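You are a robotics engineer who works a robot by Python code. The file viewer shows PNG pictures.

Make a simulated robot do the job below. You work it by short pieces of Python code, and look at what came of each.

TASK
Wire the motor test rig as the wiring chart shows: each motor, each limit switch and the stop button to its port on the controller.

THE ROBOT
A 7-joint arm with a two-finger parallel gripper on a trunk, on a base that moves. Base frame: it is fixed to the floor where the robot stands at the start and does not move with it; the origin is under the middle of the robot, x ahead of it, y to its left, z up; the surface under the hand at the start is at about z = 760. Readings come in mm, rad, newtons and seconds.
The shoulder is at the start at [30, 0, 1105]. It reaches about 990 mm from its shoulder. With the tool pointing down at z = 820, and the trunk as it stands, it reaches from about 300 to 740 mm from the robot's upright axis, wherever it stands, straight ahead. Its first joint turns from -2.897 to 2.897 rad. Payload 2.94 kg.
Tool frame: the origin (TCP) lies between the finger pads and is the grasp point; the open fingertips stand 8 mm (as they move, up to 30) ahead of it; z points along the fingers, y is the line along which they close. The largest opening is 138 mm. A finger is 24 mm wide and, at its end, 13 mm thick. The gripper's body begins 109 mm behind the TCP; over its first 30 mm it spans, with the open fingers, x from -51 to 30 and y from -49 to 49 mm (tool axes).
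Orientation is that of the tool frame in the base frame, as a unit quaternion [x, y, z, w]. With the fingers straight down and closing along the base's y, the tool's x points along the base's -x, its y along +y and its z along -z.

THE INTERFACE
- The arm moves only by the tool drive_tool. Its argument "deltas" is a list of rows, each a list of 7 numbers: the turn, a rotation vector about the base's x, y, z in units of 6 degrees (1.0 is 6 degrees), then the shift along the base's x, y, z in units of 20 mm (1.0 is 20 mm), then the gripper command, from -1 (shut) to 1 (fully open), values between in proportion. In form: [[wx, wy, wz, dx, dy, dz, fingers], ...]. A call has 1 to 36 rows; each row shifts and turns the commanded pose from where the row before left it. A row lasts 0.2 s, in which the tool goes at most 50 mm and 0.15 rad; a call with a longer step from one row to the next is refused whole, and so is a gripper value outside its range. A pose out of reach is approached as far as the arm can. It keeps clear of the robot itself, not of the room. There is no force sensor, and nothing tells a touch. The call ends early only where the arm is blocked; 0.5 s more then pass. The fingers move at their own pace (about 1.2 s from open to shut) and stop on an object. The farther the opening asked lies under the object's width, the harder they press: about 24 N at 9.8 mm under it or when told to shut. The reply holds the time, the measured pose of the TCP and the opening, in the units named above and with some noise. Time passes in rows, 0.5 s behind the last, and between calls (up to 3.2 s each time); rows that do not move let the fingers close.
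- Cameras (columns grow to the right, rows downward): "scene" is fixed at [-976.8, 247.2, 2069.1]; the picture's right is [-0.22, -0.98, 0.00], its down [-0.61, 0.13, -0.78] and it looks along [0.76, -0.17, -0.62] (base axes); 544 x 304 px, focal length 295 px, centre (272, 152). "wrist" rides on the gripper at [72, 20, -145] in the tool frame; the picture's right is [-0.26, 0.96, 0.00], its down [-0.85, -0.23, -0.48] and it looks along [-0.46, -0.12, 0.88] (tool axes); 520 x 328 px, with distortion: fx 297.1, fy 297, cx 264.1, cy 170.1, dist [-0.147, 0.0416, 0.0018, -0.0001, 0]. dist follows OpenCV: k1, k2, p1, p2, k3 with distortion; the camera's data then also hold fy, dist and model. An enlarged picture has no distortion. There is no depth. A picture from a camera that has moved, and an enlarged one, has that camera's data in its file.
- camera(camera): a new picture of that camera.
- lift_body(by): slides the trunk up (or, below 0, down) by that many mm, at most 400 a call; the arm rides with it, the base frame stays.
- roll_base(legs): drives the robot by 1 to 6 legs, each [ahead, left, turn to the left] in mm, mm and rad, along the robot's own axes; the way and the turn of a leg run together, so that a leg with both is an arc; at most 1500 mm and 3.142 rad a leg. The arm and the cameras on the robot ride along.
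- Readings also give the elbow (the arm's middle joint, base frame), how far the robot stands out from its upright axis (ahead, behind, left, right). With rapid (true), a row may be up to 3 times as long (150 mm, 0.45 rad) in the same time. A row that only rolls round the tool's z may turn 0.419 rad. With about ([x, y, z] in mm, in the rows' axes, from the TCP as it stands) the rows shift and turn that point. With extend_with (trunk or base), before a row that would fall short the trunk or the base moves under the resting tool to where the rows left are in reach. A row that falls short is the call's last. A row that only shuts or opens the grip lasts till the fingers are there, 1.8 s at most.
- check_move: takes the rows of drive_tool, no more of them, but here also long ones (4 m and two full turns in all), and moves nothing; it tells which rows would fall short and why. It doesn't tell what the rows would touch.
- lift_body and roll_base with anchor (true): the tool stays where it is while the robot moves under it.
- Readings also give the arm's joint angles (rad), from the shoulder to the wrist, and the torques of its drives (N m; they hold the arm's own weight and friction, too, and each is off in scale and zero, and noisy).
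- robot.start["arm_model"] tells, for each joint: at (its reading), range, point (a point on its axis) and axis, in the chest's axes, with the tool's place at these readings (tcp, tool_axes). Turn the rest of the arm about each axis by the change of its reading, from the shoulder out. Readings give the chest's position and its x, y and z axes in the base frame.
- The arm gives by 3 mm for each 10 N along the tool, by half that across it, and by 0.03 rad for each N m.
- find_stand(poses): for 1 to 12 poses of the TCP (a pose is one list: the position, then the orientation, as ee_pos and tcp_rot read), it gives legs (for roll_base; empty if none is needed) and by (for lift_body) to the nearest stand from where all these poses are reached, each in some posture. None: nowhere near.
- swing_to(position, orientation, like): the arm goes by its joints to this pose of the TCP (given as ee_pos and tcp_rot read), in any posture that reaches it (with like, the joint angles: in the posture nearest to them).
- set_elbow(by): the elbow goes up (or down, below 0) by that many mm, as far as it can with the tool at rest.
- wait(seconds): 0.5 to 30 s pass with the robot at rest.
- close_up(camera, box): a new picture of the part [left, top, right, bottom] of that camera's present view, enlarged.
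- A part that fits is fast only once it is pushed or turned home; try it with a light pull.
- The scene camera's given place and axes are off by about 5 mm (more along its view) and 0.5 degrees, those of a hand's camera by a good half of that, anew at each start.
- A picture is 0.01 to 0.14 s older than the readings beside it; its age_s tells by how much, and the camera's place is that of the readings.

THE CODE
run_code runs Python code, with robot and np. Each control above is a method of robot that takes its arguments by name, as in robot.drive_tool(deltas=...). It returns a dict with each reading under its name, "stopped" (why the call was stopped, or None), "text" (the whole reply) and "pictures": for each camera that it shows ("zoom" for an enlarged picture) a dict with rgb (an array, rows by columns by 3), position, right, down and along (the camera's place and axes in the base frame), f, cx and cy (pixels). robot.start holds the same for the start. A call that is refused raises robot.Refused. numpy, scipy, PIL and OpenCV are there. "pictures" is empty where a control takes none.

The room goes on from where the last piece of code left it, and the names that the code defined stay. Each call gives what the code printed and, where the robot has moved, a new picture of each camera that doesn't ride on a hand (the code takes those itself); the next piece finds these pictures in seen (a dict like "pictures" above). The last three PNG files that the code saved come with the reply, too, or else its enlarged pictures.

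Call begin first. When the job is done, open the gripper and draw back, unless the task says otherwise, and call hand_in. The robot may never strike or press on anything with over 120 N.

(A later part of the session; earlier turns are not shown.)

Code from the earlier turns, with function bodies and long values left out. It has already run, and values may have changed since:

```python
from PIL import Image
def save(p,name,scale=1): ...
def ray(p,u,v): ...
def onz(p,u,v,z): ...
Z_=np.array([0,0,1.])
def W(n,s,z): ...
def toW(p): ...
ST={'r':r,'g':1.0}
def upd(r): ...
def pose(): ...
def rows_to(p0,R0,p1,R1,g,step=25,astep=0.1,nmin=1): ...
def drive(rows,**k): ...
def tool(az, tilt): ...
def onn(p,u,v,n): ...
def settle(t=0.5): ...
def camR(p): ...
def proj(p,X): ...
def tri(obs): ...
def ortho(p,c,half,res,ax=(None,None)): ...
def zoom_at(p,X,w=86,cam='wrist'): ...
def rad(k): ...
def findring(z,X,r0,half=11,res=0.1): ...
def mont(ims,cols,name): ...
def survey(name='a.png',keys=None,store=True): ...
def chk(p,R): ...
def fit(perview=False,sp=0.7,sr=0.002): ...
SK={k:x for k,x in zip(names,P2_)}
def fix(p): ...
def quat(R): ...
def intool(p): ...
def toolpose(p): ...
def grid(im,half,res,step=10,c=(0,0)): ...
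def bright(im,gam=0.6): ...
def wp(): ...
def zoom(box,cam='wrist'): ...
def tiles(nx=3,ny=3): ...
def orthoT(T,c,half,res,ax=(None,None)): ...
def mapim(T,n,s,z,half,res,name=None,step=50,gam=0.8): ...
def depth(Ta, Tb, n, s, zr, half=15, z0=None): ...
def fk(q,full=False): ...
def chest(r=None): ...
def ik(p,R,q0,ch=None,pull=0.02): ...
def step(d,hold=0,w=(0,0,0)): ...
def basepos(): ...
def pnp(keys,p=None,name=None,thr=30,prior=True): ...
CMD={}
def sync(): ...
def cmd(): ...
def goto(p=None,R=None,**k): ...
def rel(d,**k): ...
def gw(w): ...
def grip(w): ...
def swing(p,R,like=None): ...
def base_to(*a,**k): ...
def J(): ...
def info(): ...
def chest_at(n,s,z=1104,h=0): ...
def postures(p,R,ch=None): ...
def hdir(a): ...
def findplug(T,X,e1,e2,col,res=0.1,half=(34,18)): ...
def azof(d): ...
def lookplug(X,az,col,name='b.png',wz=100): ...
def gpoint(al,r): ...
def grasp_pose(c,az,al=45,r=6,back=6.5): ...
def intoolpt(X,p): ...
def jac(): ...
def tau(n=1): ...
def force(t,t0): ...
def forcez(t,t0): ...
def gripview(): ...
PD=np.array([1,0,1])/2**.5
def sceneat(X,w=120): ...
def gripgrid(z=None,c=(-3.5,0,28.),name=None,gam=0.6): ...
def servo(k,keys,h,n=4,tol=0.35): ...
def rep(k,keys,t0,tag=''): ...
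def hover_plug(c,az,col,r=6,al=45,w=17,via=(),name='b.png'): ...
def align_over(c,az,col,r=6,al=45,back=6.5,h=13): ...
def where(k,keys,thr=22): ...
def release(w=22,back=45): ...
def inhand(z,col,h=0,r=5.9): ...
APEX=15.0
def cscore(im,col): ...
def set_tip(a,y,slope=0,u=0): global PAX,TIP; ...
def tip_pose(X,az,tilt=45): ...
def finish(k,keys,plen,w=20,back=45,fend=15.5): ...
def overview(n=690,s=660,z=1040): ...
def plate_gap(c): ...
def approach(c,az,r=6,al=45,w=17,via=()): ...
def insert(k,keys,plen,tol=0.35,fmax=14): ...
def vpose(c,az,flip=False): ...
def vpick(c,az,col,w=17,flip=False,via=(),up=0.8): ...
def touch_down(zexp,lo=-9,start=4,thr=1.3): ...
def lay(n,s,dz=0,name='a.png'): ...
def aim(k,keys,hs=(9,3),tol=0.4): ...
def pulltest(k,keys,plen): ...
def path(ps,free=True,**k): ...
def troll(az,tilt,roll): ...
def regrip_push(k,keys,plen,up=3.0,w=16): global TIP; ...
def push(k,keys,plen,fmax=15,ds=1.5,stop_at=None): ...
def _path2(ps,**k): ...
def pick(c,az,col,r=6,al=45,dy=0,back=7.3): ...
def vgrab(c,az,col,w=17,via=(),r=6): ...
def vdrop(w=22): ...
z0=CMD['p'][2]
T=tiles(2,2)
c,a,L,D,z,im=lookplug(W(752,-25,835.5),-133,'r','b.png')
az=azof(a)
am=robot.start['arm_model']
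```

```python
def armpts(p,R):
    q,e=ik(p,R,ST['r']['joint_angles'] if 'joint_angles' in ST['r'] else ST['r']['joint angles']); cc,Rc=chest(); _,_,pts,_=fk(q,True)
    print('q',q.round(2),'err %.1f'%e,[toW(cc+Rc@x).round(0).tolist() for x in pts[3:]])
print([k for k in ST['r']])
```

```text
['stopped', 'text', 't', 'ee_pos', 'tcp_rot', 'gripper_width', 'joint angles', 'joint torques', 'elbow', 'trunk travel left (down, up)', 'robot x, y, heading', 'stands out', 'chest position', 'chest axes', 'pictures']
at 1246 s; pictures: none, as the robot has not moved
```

```python
pg,Rg=grasp_pose(c,az,45,6); armpts(pg,Rg); armpts(pg+Z_*70,Rg); print(postures(pg,Rg))
c3=W(712,-20,835.5); pg,Rg=grasp_pose(c3,-120,45,6); armpts(pg,Rg)
```

```text
q [ 0.24  1.07  0.17  1.21 -0.76  1.48 -0.63] err 0.0 [[599.0, 141.0, 1247.0], [707.0, 134.0, 1202.0], [891.0, 134.0, 1051.0], [859.0, 97.0, 1001.0]]
q [ 0.24  0.95  0.18  1.22 -0.75  1.57 -0.69] err 0.0 [[580.0, 144.0, 1284.0], [692.0, 137.0, 1251.0], [891.0, 134.0, 1121.0], [859.0, 97.0, 1071.0]]
[array([ 0.0999,  1.0595, -0.068 ,  1.2068, -0.5762,  1.4066, -0.7224]), array([ 0.1599,  1.0593,  0.0391,  1.2063,  2.4821, -1.4377,  2.4636])]
q [ 0.24  0.9   0.19  1.58 -0.88  1.28 -0.57] err 0.0 [[571.0, 148.0, 1301.0], [668.0, 149.0, 1235.0], [818.0, 162.0, 1051.0], [793.0, 120.0, 1001.0]]
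at 1246 s; pictures: none, as the robot has not moved
```

```python
w=vgrab(c,az,'r',via=[(W(740,-10,980),tool(40,0))]); z0=CMD['p'][2]
path([(W(730,-25,z0),tool(65,0)),(W(712,-35,z0-10),tool(80,0))],step=8,astep=0.07); settle(1.0)
vdrop(22); settle(1.5)
goto(W(700,10,1020),tool(40,-5),g=gw(138)); settle(); T=tiles(2,2); mapim(T,750,40,833,(230,170),0.42,'c.png'); info()
```

```text
plug [752.2 -24.5 835.5] az -132.5 L 28.1 D 11.60
 in tool [ 0.   0.6 38.6]
 touch at -2.7 [0.2, 0.2, -0.1, -0.2, -0.8, 0.4, -0.6, -0.3, -0.5, 1.0, 5.6]
width 11.8
 touch at -3.3 [0.4, 0.1, 0.7, 0.7, 0.6, -0.1, 0.5, 0.3, 0.1, 1.1, 4.1]
tcp [ 699.2   12.1 1020.8] w 138.1 q [ 0.623  0.358  0.272  1.724 -0.187  1.119 -0.955] tau [0.63, -15.52, 1.47, -8.23, -0.12, 0.12, 0.09] elbow [ 410.  123. 1427.]
at 1279 s; pictures: scene, b.png, a.png, c.png
```

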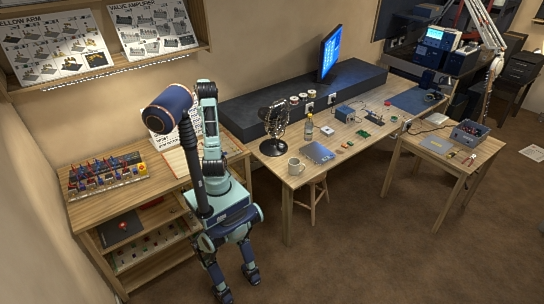

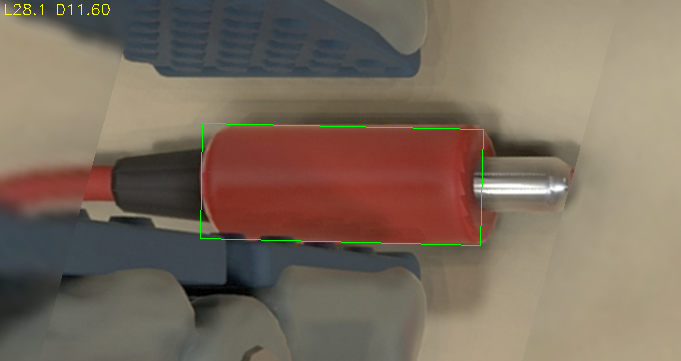

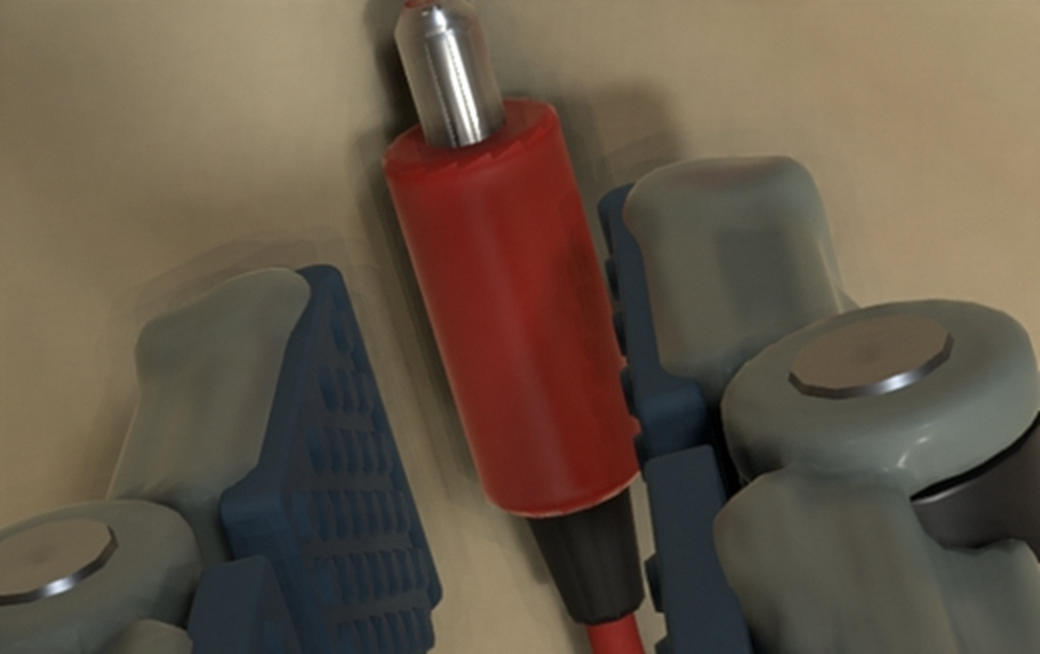

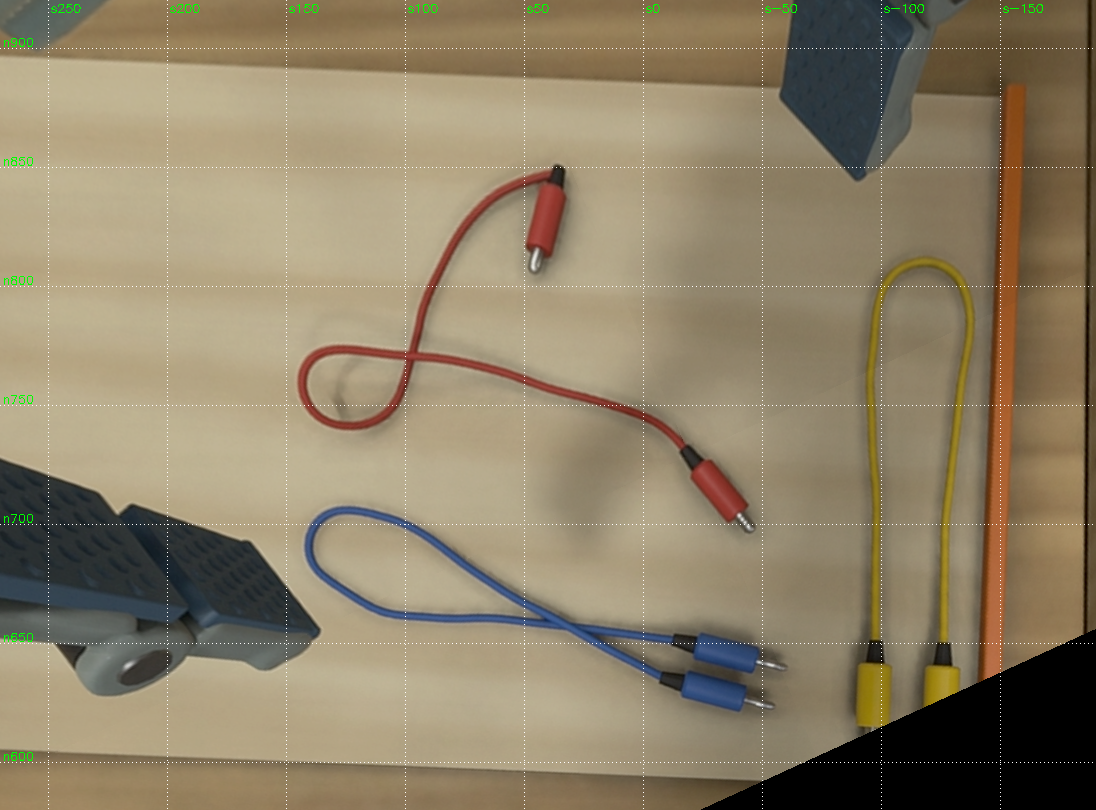

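```python
c,a,L,D,z,im=lookplug(W(714,-32,835.5),-141,'r','b.png'); az=azof(a)+3
pg,Rg=grasp_pose(c,az,45,6); armpts(pg,Rg)
approach(c,az,6,45,19,via=[(W(700,0,1000),tool(42,-25))]); settle(); info()
save(sceneat(W(870,110,1080),90),'a.png',2); save(wp(),'c.png',2)
```

```text
plug [714.  -31.3 835.5] az -140.2 L 27.0 D 11.61
q [ 0.35  1.03  0.28  1.31 -0.8   1.5  -0.51] err 0.0 [[586.0, 111.0, 1260.0], [691.0, 104.0, 1209.0], [869.0, 112.0, 1051.0], [833.0, 78.0, 1001.0]]
tcp [732.6 -15.5 929.5] w 19.2 q [ 0.232  0.897  0.101  1.311 -0.653  1.534 -0.639] tau [0.7, -22.61, 0.4, -6.79, -0.73, 0.97, 0.02] elbow [ 571.  145. 1303.]
at 1282 s; pictures: scene, b.png, a.png, c.png
```

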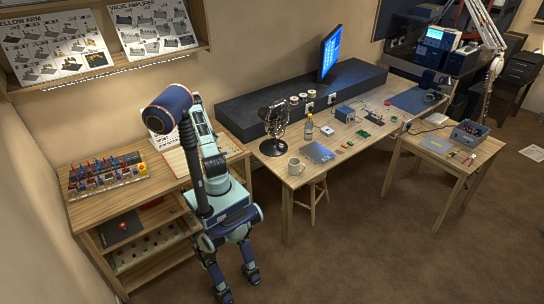

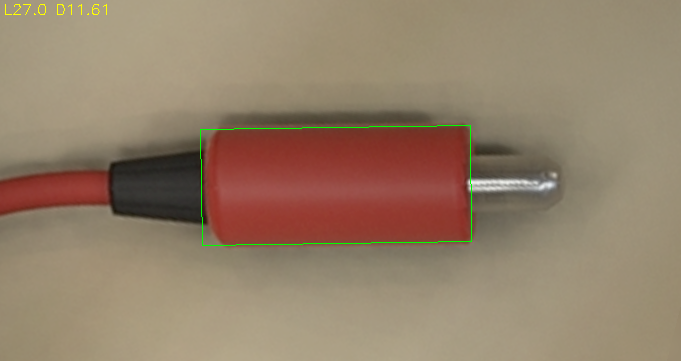

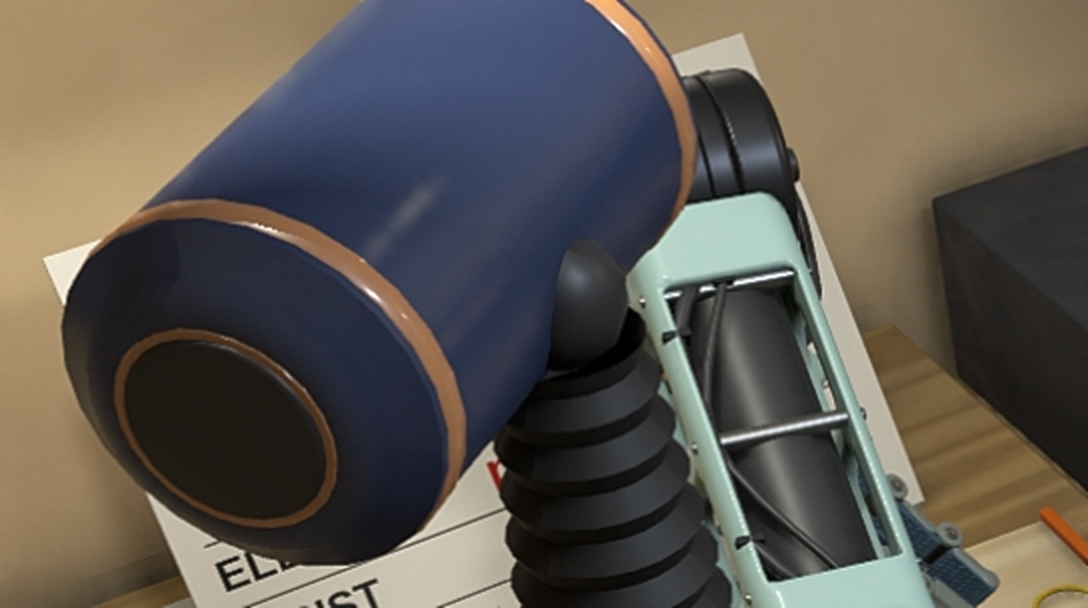

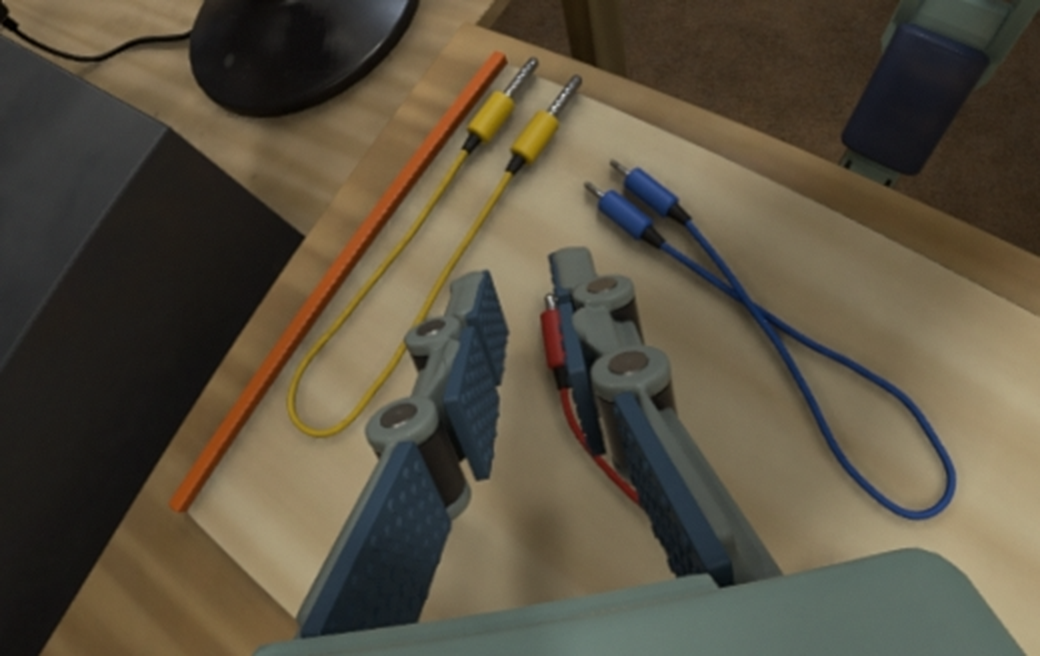

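```python
m=pick(c,az,'r'); info()
```

```text
over {'apex': np.float64(19.84), 'rear': np.float64(-9.02), 'y': np.float64(0.75), 'slope': np.float64(0.051)}
 touch at -1.8 [0.4, 0.3, 0.2, 0.3, 0.1, 0.2, 0.2, 0.4, 3.5]
 down {'apex': np.float64(12.46), 'rear': np.float64(-16.28), 'y': np.float64(1.3), 'slope': np.float64(0.077)}
 touch at -2.3 [0.1, 0.3, 2.2]
 down {'apex': np.float64(13.9), 'rear': np.float64(-14.9), 'y': np.float64(1.06), 'slope': np.float64(0.066)}
 touch at -0.8 [1.5]
 down {'apex': np.float64(16.12), 'rear': np.float64(-12.8), 'y': np.float64(0.29), 'slope': np.float64(0.065)}
 held 12.1 {'apex': np.float64(16.66), 'rear': np.float64(-11.54), 'y': np.float64(0.35), 'slope': np.float64(0.05)}
tcp [728.  -21.1 883.1] w 12.1 q [ 0.246  0.97   0.106  1.318 -0.67   1.47  -0.597] tau [1.0, -22.27, 0.35, -6.54, -0.7, 1.08, 0.01] elbow [ 584.  138. 1277.]
at 1302 s; pictures: scene, a.png
```

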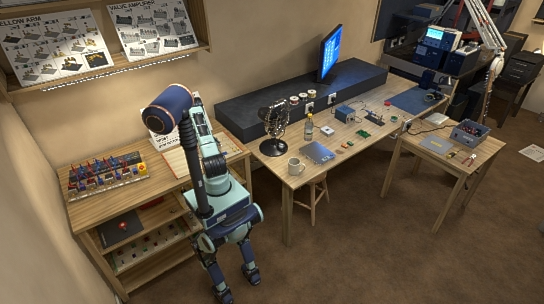

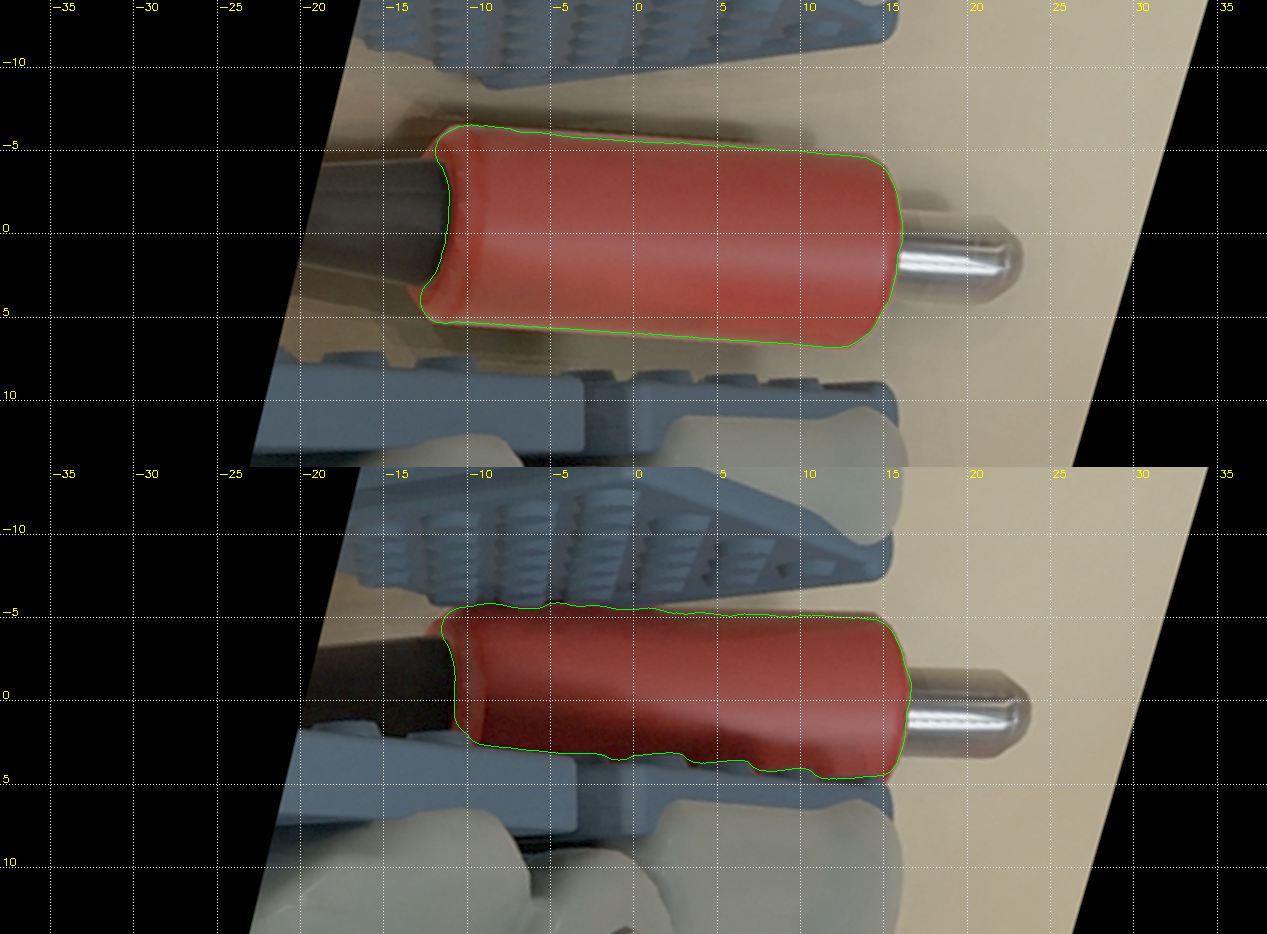

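```python
set_tip(23.3,0.75,0.025)
path([(W(725,0,1000),tool(40,-35)),(W(735,50,1120),tool(20,-15)),(W(735,70,1210),tool(0,-8)),(W(715,100,1280),tool(-20,-5))],step=12,astep=0.07); settle(1.5); info()
p=wp(); save(p,'a.png',2); save(sceneat(W(720,90,1000),140),'b.png',2)
```

```text
tcp [ 713.7   99.8 1280.1] w 12.1 q [ 0.326  0.323  0.096  1.004 -0.019  1.908  0.134] tau [0.6, -15.49, 0.8, -8.45, 0.0, 0.15, 0.05] elbow [ 415.  165. 1433.]
at 1311 s; pictures: scene, a.png, b.png
```

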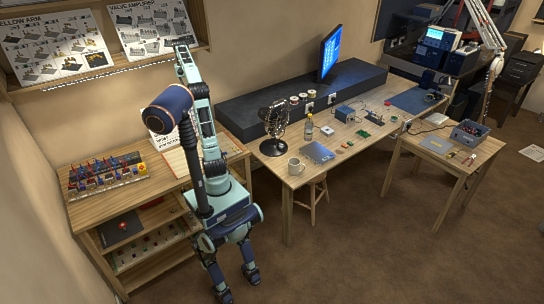

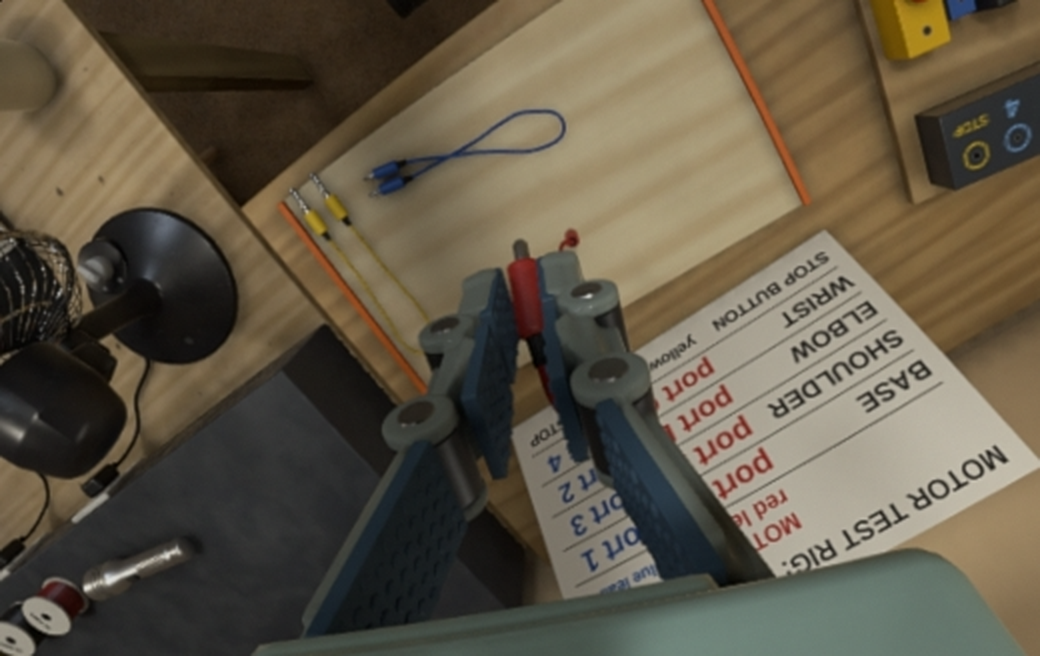

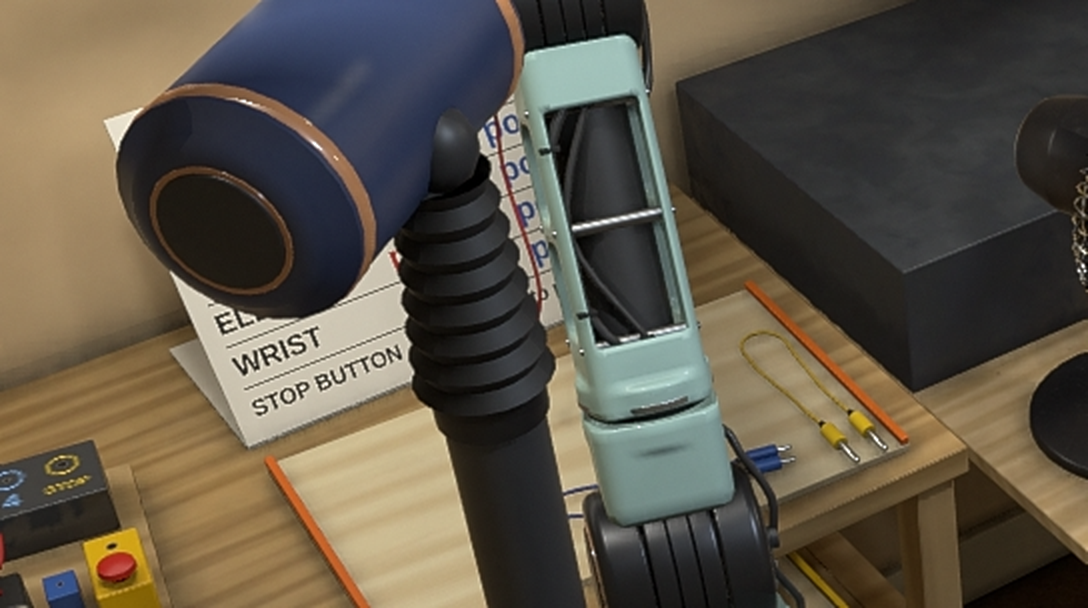

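```python
goto(W(625,200,1280),tool(-20,-10),step=10); base_to(245,420); info()
lay(620,485); info()
```

```text
base [244.554 415.695   0.014]
tcp [ 626.2  407.6 1279.8] w 12.1 q [0.225 0.059 0.154 1.358 0.045 1.892 0.314] tau [0.61, -10.86, 0.61, -8.39, 0.09, 0.31, 0.08] elbow [ 331.  410. 1459.]
tcp [ 639.2  625.  1060.7] w 12.1 q [-0.14   0.218  0.377  1.801 -0.023  1.204  0.712] tau [0.99, -12.76, 1.18, -8.38, 0.14, 0.11, 0.04] elbow [ 380.  444. 1447.]
at 1332 s; pictures: scene, a.png
```

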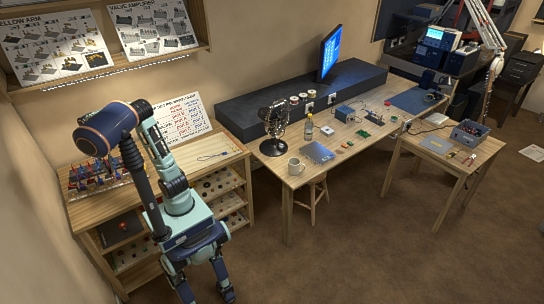

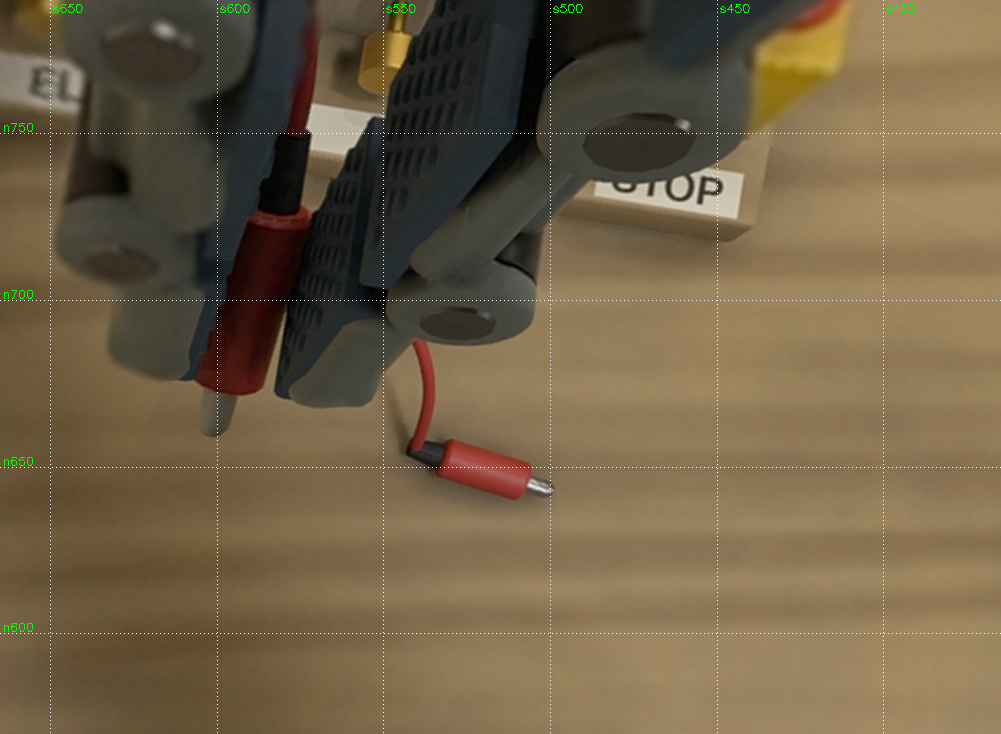

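```python
path([(W(695,632,1030),tool(-20,12)),(W(755,644,995),tool(-15,35)),tip_pose(SK['mE']+Z_*50,-9)],step=10,astep=0.06); settle(0.8)
p=wp(); save(p,'b.png',2)
goto(*tip_pose(SK['mE']+Z_*25,-9),step=6); settle(0.8); save(wp(),'a.png',2); gripgrid(name='c.png'); info(); print(pnp(['mE','sW','D','4','STOP','stop'],thr=22)[2])
```

```text
tcp [798.8 646.  945.5] w 12.1 q [-0.644  0.482  0.005  2.051 -1.536  0.557  2.169] tau [0.78, -16.71, 0.16, -6.86, -0.53, 0.73, 0.08] elbow [ 429.  538. 1408.]
{'mE': 0.02, 'sW': 0.05, '4': 0.03, 'STOP': 0.04, 'stop': 0.04}
at 1343 s; pictures: scene, b.png, a.png, c.png
```

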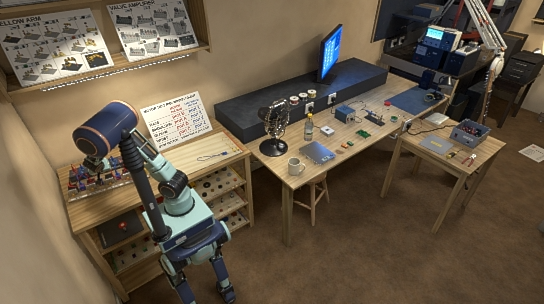

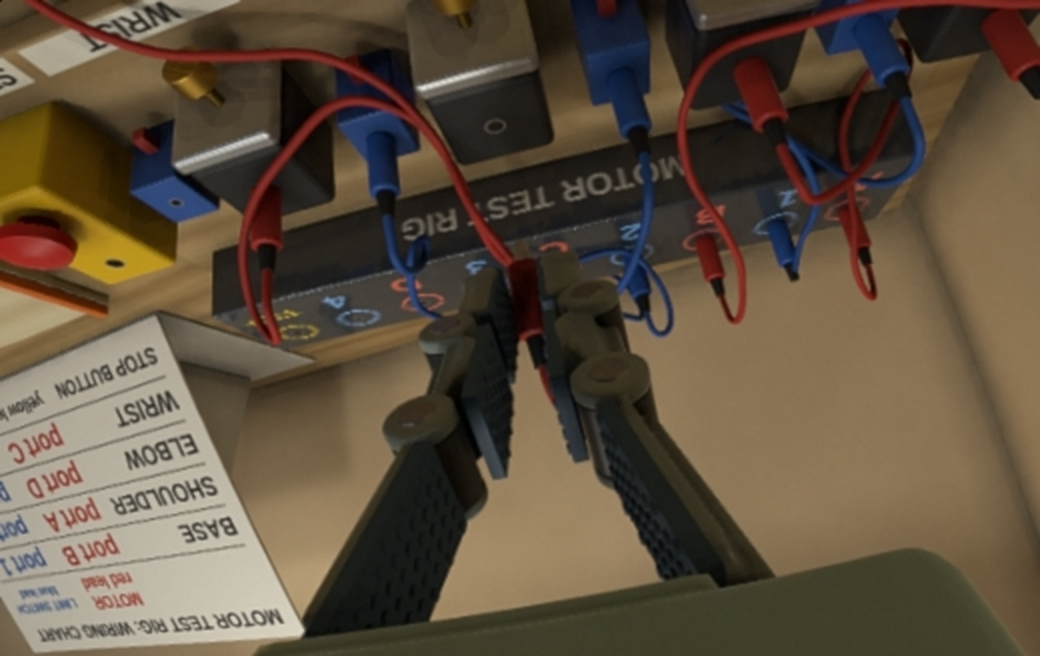

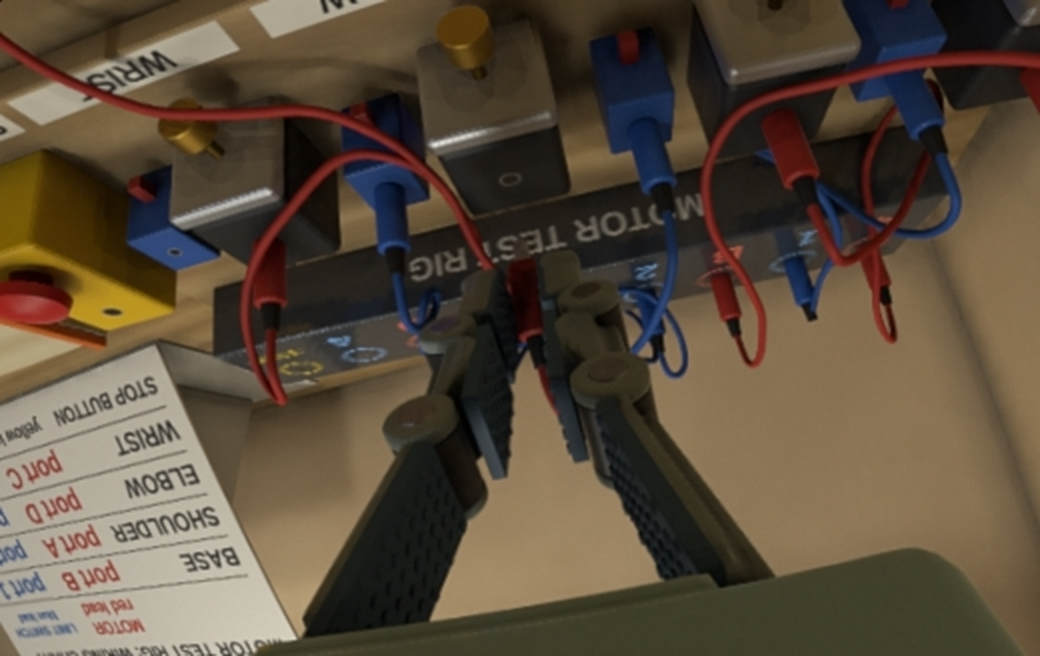

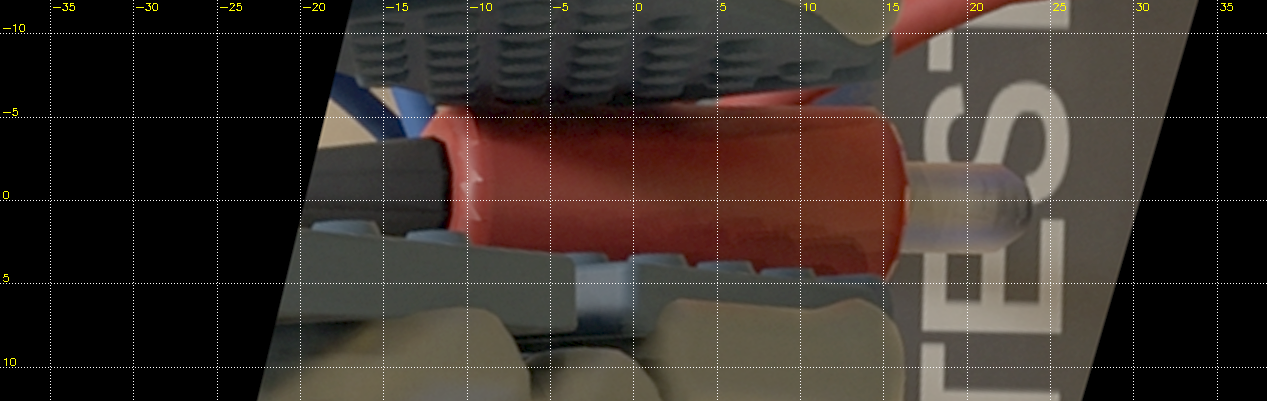

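```python
set_tip(23.3,0.55,0.012)
KS=['mE','sW','4','STOP','stop','D']
ok=insert('mE',KS,9.4)
```

```text
start [ 0.74 -0.97 24.28] {'mE': 0.02, 'sW': 0.05, '4': 0.03, 'STOP': 0.04, 'stop': 0.04}
  h 9 [-0.14 -1.11 10.01] 5 True 0.03
  h 3 [1.12 0.06 3.75] 5 True 0.03
  h 3 [0.7  0.38 4.1 ] 5 True 0.07
  h 3 [-0.63  0.05  4.01] 5 True 0.04
  h 3 [-0.34  0.34  3.19] 5 True 0.05
  h 3 [-0.37  0.36  2.66] 5 True 0.04
(0.4 -0.2 1.7|0N 4) (-0.3 0.4 1.5|0N 4) (0.2 0.0 -0.4|-0N 4) (0.3 -0.1 -0.7|0N 4) (0.1 -0.1 -0.8|1N 4) (0.2 0.1 -1.8|4N 4) (0.1 -0.0 -2.4|6N 4) (0.2 -0.0 -3.4|7N 4) (0.1 0.0 -3.8|7N 4) (0.1 0.1 -4.4|9N 4) (0.3 -0.3 -5.0|11N 4) (0.2 -0.0 -6.6|11N 4) (0.1 -0.1 -8.5|10N 4) (0.1 -0.1 -9.7|12N 4) (0.1 -0.1 -9.7|15N 4)
True
at 1354 s; pictures: scene, a.png, b.png
```

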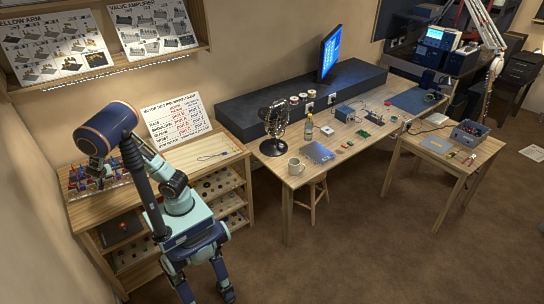

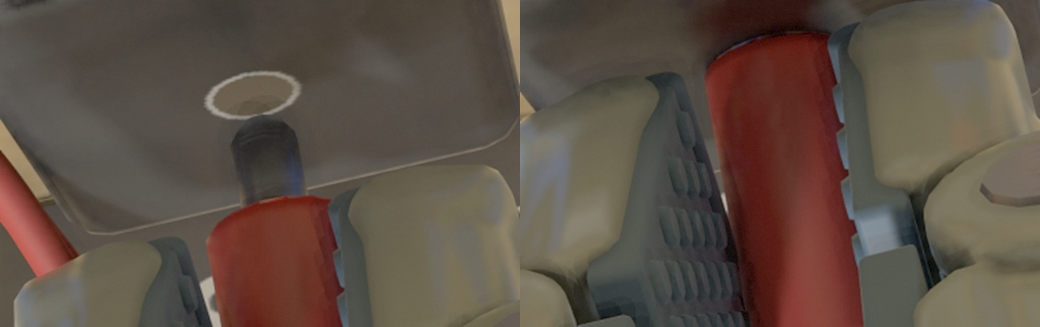

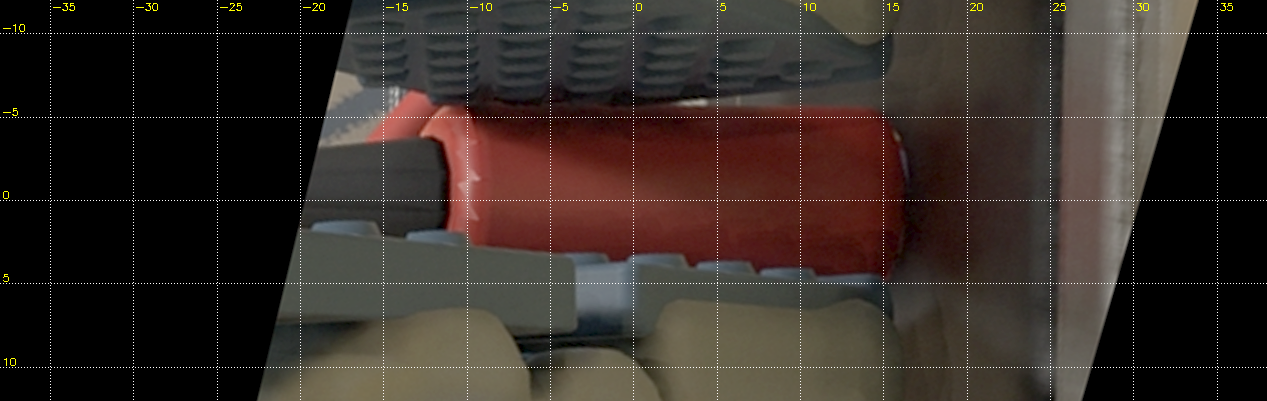

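```python
im=finish('mE',KS,9.4,w=18,fend=14.5); Image.fromarray(im).save('a.png')
goto(W(715,645,1025),tool(-5,20))
T=overview(690,560,1040); info()
```

```text
pull -4.1 N: depth -9.73 -> -9.82
 rest 5.6
tcp [ 690.6  557.3 1041.7] w 137.6 q [-0.016  0.297  0.335  1.756 -0.068  1.187  0.389] tau [0.6, -14.04, 1.42, -8.26, 0.02, 0.09, 0.07] elbow [ 409.  433. 1438.]
at 1362 s; pictures: scene, a.png, c.png
```

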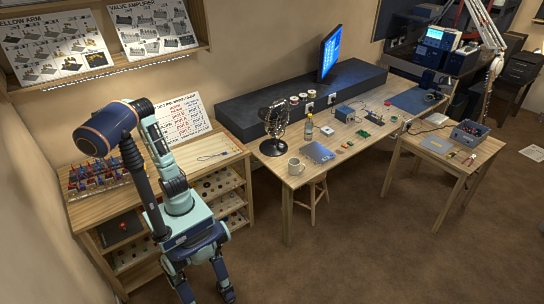

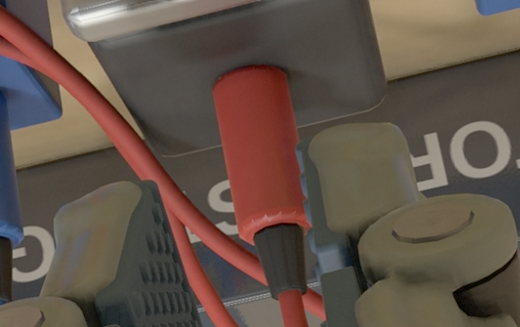

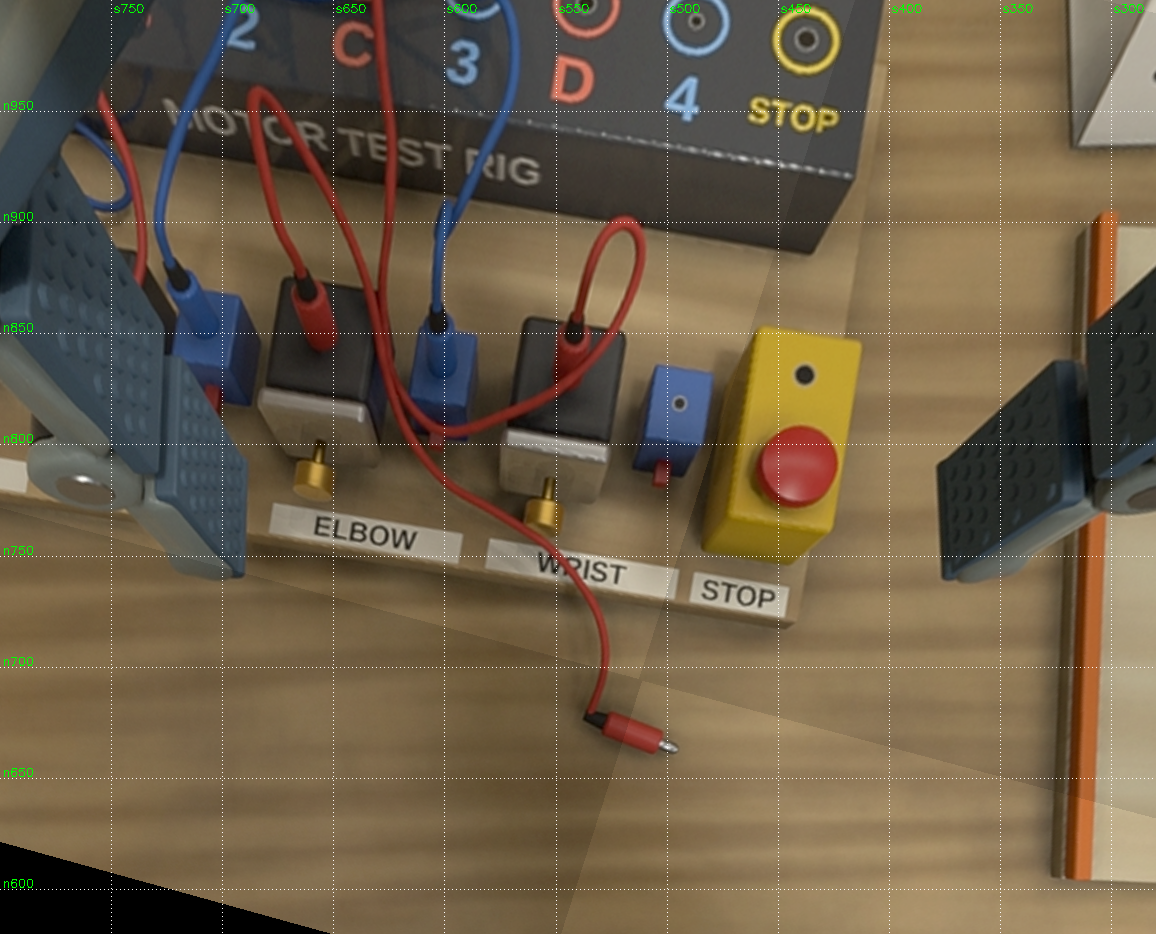

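```python
settle(1.5)
c,a,L,D,z,im=lookplug(W(670,515,827.5),-110,'r','b.png'); print(plate_gap(c)); az=azof(a)
assert 25<L<30 and 11<D<13
approach(c,az,6,45,17,via=[(W(680,550,1010),tool(40,-15))]); settle(); info(); save(wp(),'c.png',2)
m=pick(c,az,'r'); info()
```

```text
plug [670.6 515.3 827.5] az -111.5 L 26.8 D 11.61
58.857541094195675
tcp [679.4 538.5 920.1] w 17.1 q [-0.293  0.843  0.38   1.518 -0.637  1.602 -0.274] tau [0.63, -20.26, 2.44, -5.61, -0.32, 1.2, 0.05] elbow [ 544.  516. 1319.]
 over {'apex': np.float64(19.12), 'rear': np.float64(-9.14), 'y': np.float64(-2.53), 'slope': np.float64(-0.014)}
 touch at -0.7 [-0.0, 0.2, -0.4, 0.2, -0.4, -0.0, 0.1, 1.5]
 down {'apex': np.float64(14.5), 'rear': np.float64(-13.28), 'y': np.float64(2.5), 'slope': np.float64(-0.002)}
 held 11.9 {'apex': np.float64(13.78), 'rear': np.float64(-13.88), 'y': np.float64(0.45), 'slope': np.float64(0.036)}
tcp [677.3 530.4 874.1] w 11.9 q [-0.284  0.922  0.37   1.536 -0.67   1.525 -0.234] tau [0.58, -20.52, 2.39, -5.4, -0.28, 1.26, 0.02] elbow [ 566.  518. 1294.]
at 1381 s; pictures: scene, b.png, c.png, a.png
```

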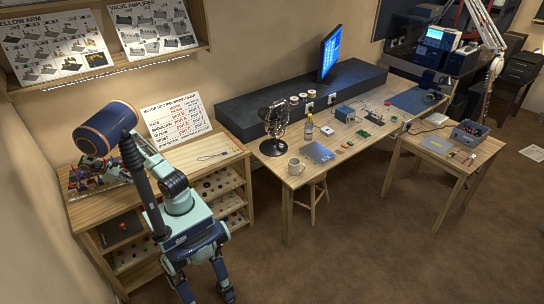

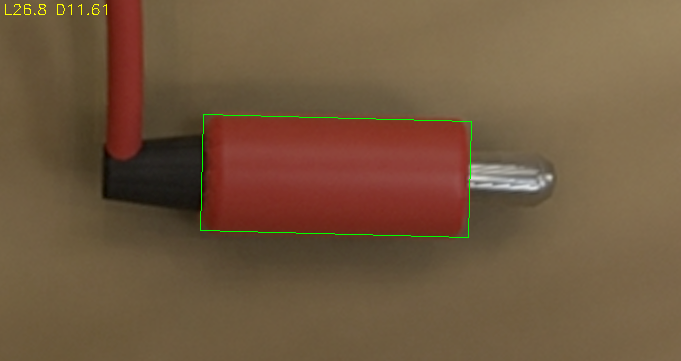

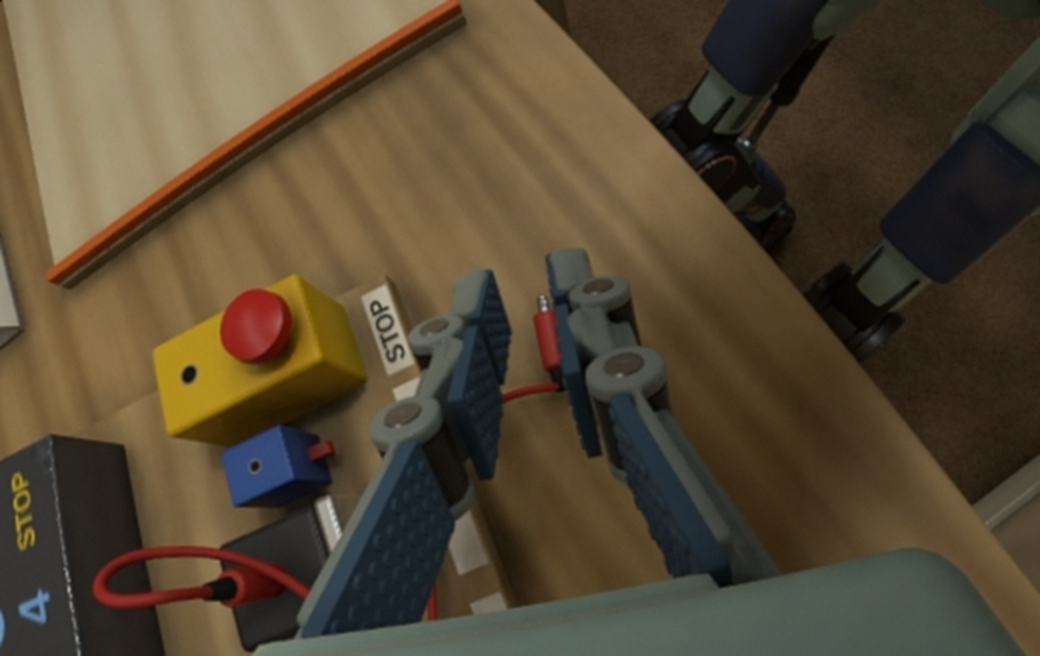

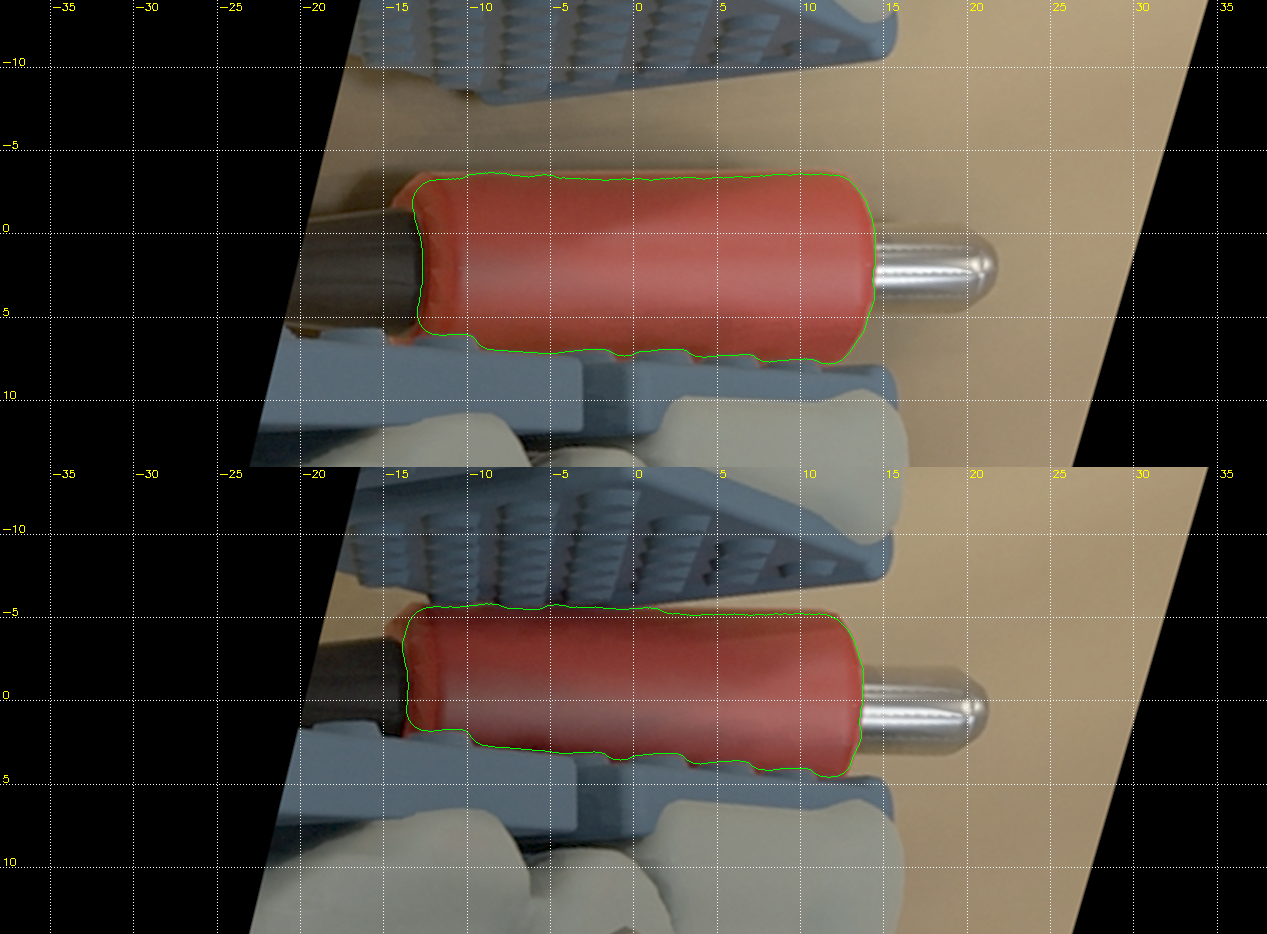

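```python
pg,Rg=grasp_pose(c,az,45,6,7.3)
rel([0,0,-19],step=6); h=touch_down(pg[2],thr=1.3); rel([0,0,0.6]); grip(16.5)
m,im0=inhand(gripview(),'r',0,5.9); print(m)
rel([0,0,3]); rel(Rg@PD*(m['apex']-APEX-0.9))
h=touch_down(pg[2],thr=1.3); m,im1=inhand(gripview(),'r',0,5.9); print(m)
if m and -0.2<m['apex']-APEX<1.8:
    w=grip(0); rel([0,0,25],step=6); settle(); m,im2=inhand(gripview(),'r',0,5.9); print(w,m); mont([im1,im2],1,'a.png')
else: mont([im0,im1],1,'a.png')
```

```text
touch at -2.7 [0.1, 0.7, -0.1, 0.1, 0.4, 0.5, 1.7]
{'apex': np.float64(13.78), 'rear': np.float64(-13.82), 'y': np.float64(2.44), 'slope': np.float64(0.043)}
 touch at -3.1 [0.5, 0.9, 6.2]
{'apex': np.float64(15.16), 'rear': np.float64(-12.68), 'y': np.float64(2.73), 'slope': np.float64(-0.01)}
11.8 {'apex': np.float64(15.1), 'rear': np.float64(-12.62), 'y': np.float64(0.29), 'slope': np.float64(0.022)}
at 1396 s; pictures: scene, a.png
```

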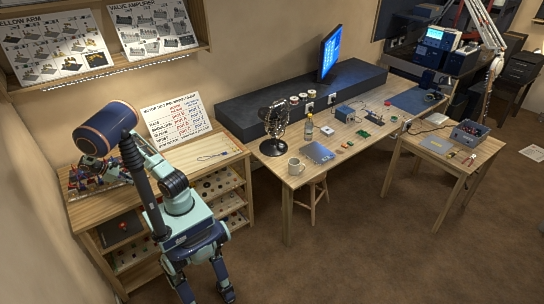

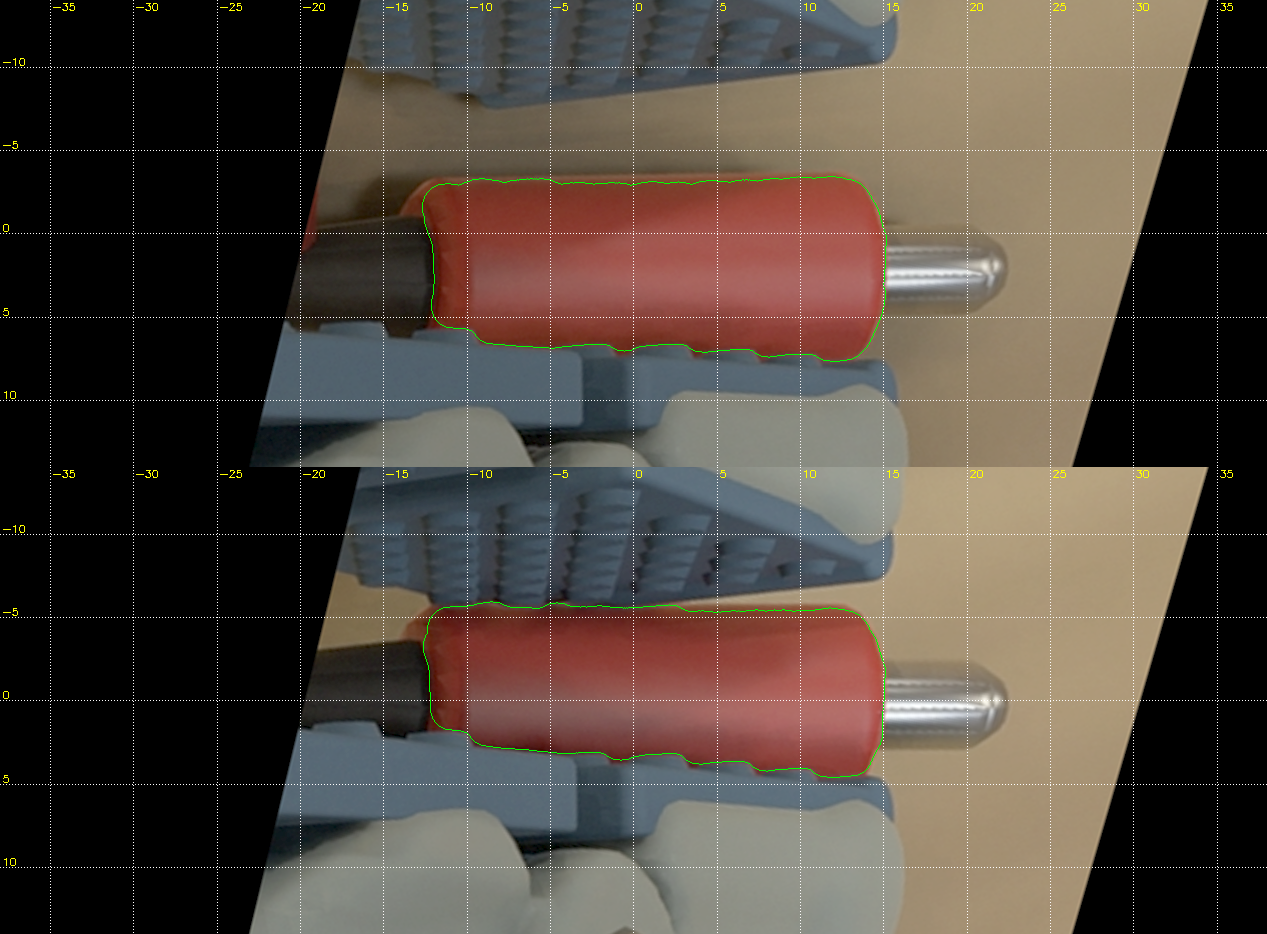

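```python
set_tip(21.9,0.3,0.005)
path([(W(690,545,1000),tool(72,-40)),(W(735,575,1110),tool(76,-20)),(W(805,605,1150),tool(76,10))],step=12,astep=0.07); settle(0.8); save(wp(),'c.png',2)
path([(W(855,605,1110),tool(74,35)),(W(925,578,1040),tool(71,45)),tip_pose(SK['D']+Z_*60,70)],step=10,astep=0.06); settle(1.0); info()
p=wp(); save(p,'a.png',2); save(sceneat(W(900,570,920),70),'b.png',2)
```

```text
tcp [939.4 520.2 979.7] w 11.8 q [ 0.572  0.956  0.775  1.29   0.195  0.853 -1.45 ] tau [0.58, -21.48, 6.54, -7.06, 0.95, -0.18, 0.07] elbow [ 548.  272. 1289.]
at 1410 s; pictures: scene, c.png, a.png, b.png
```

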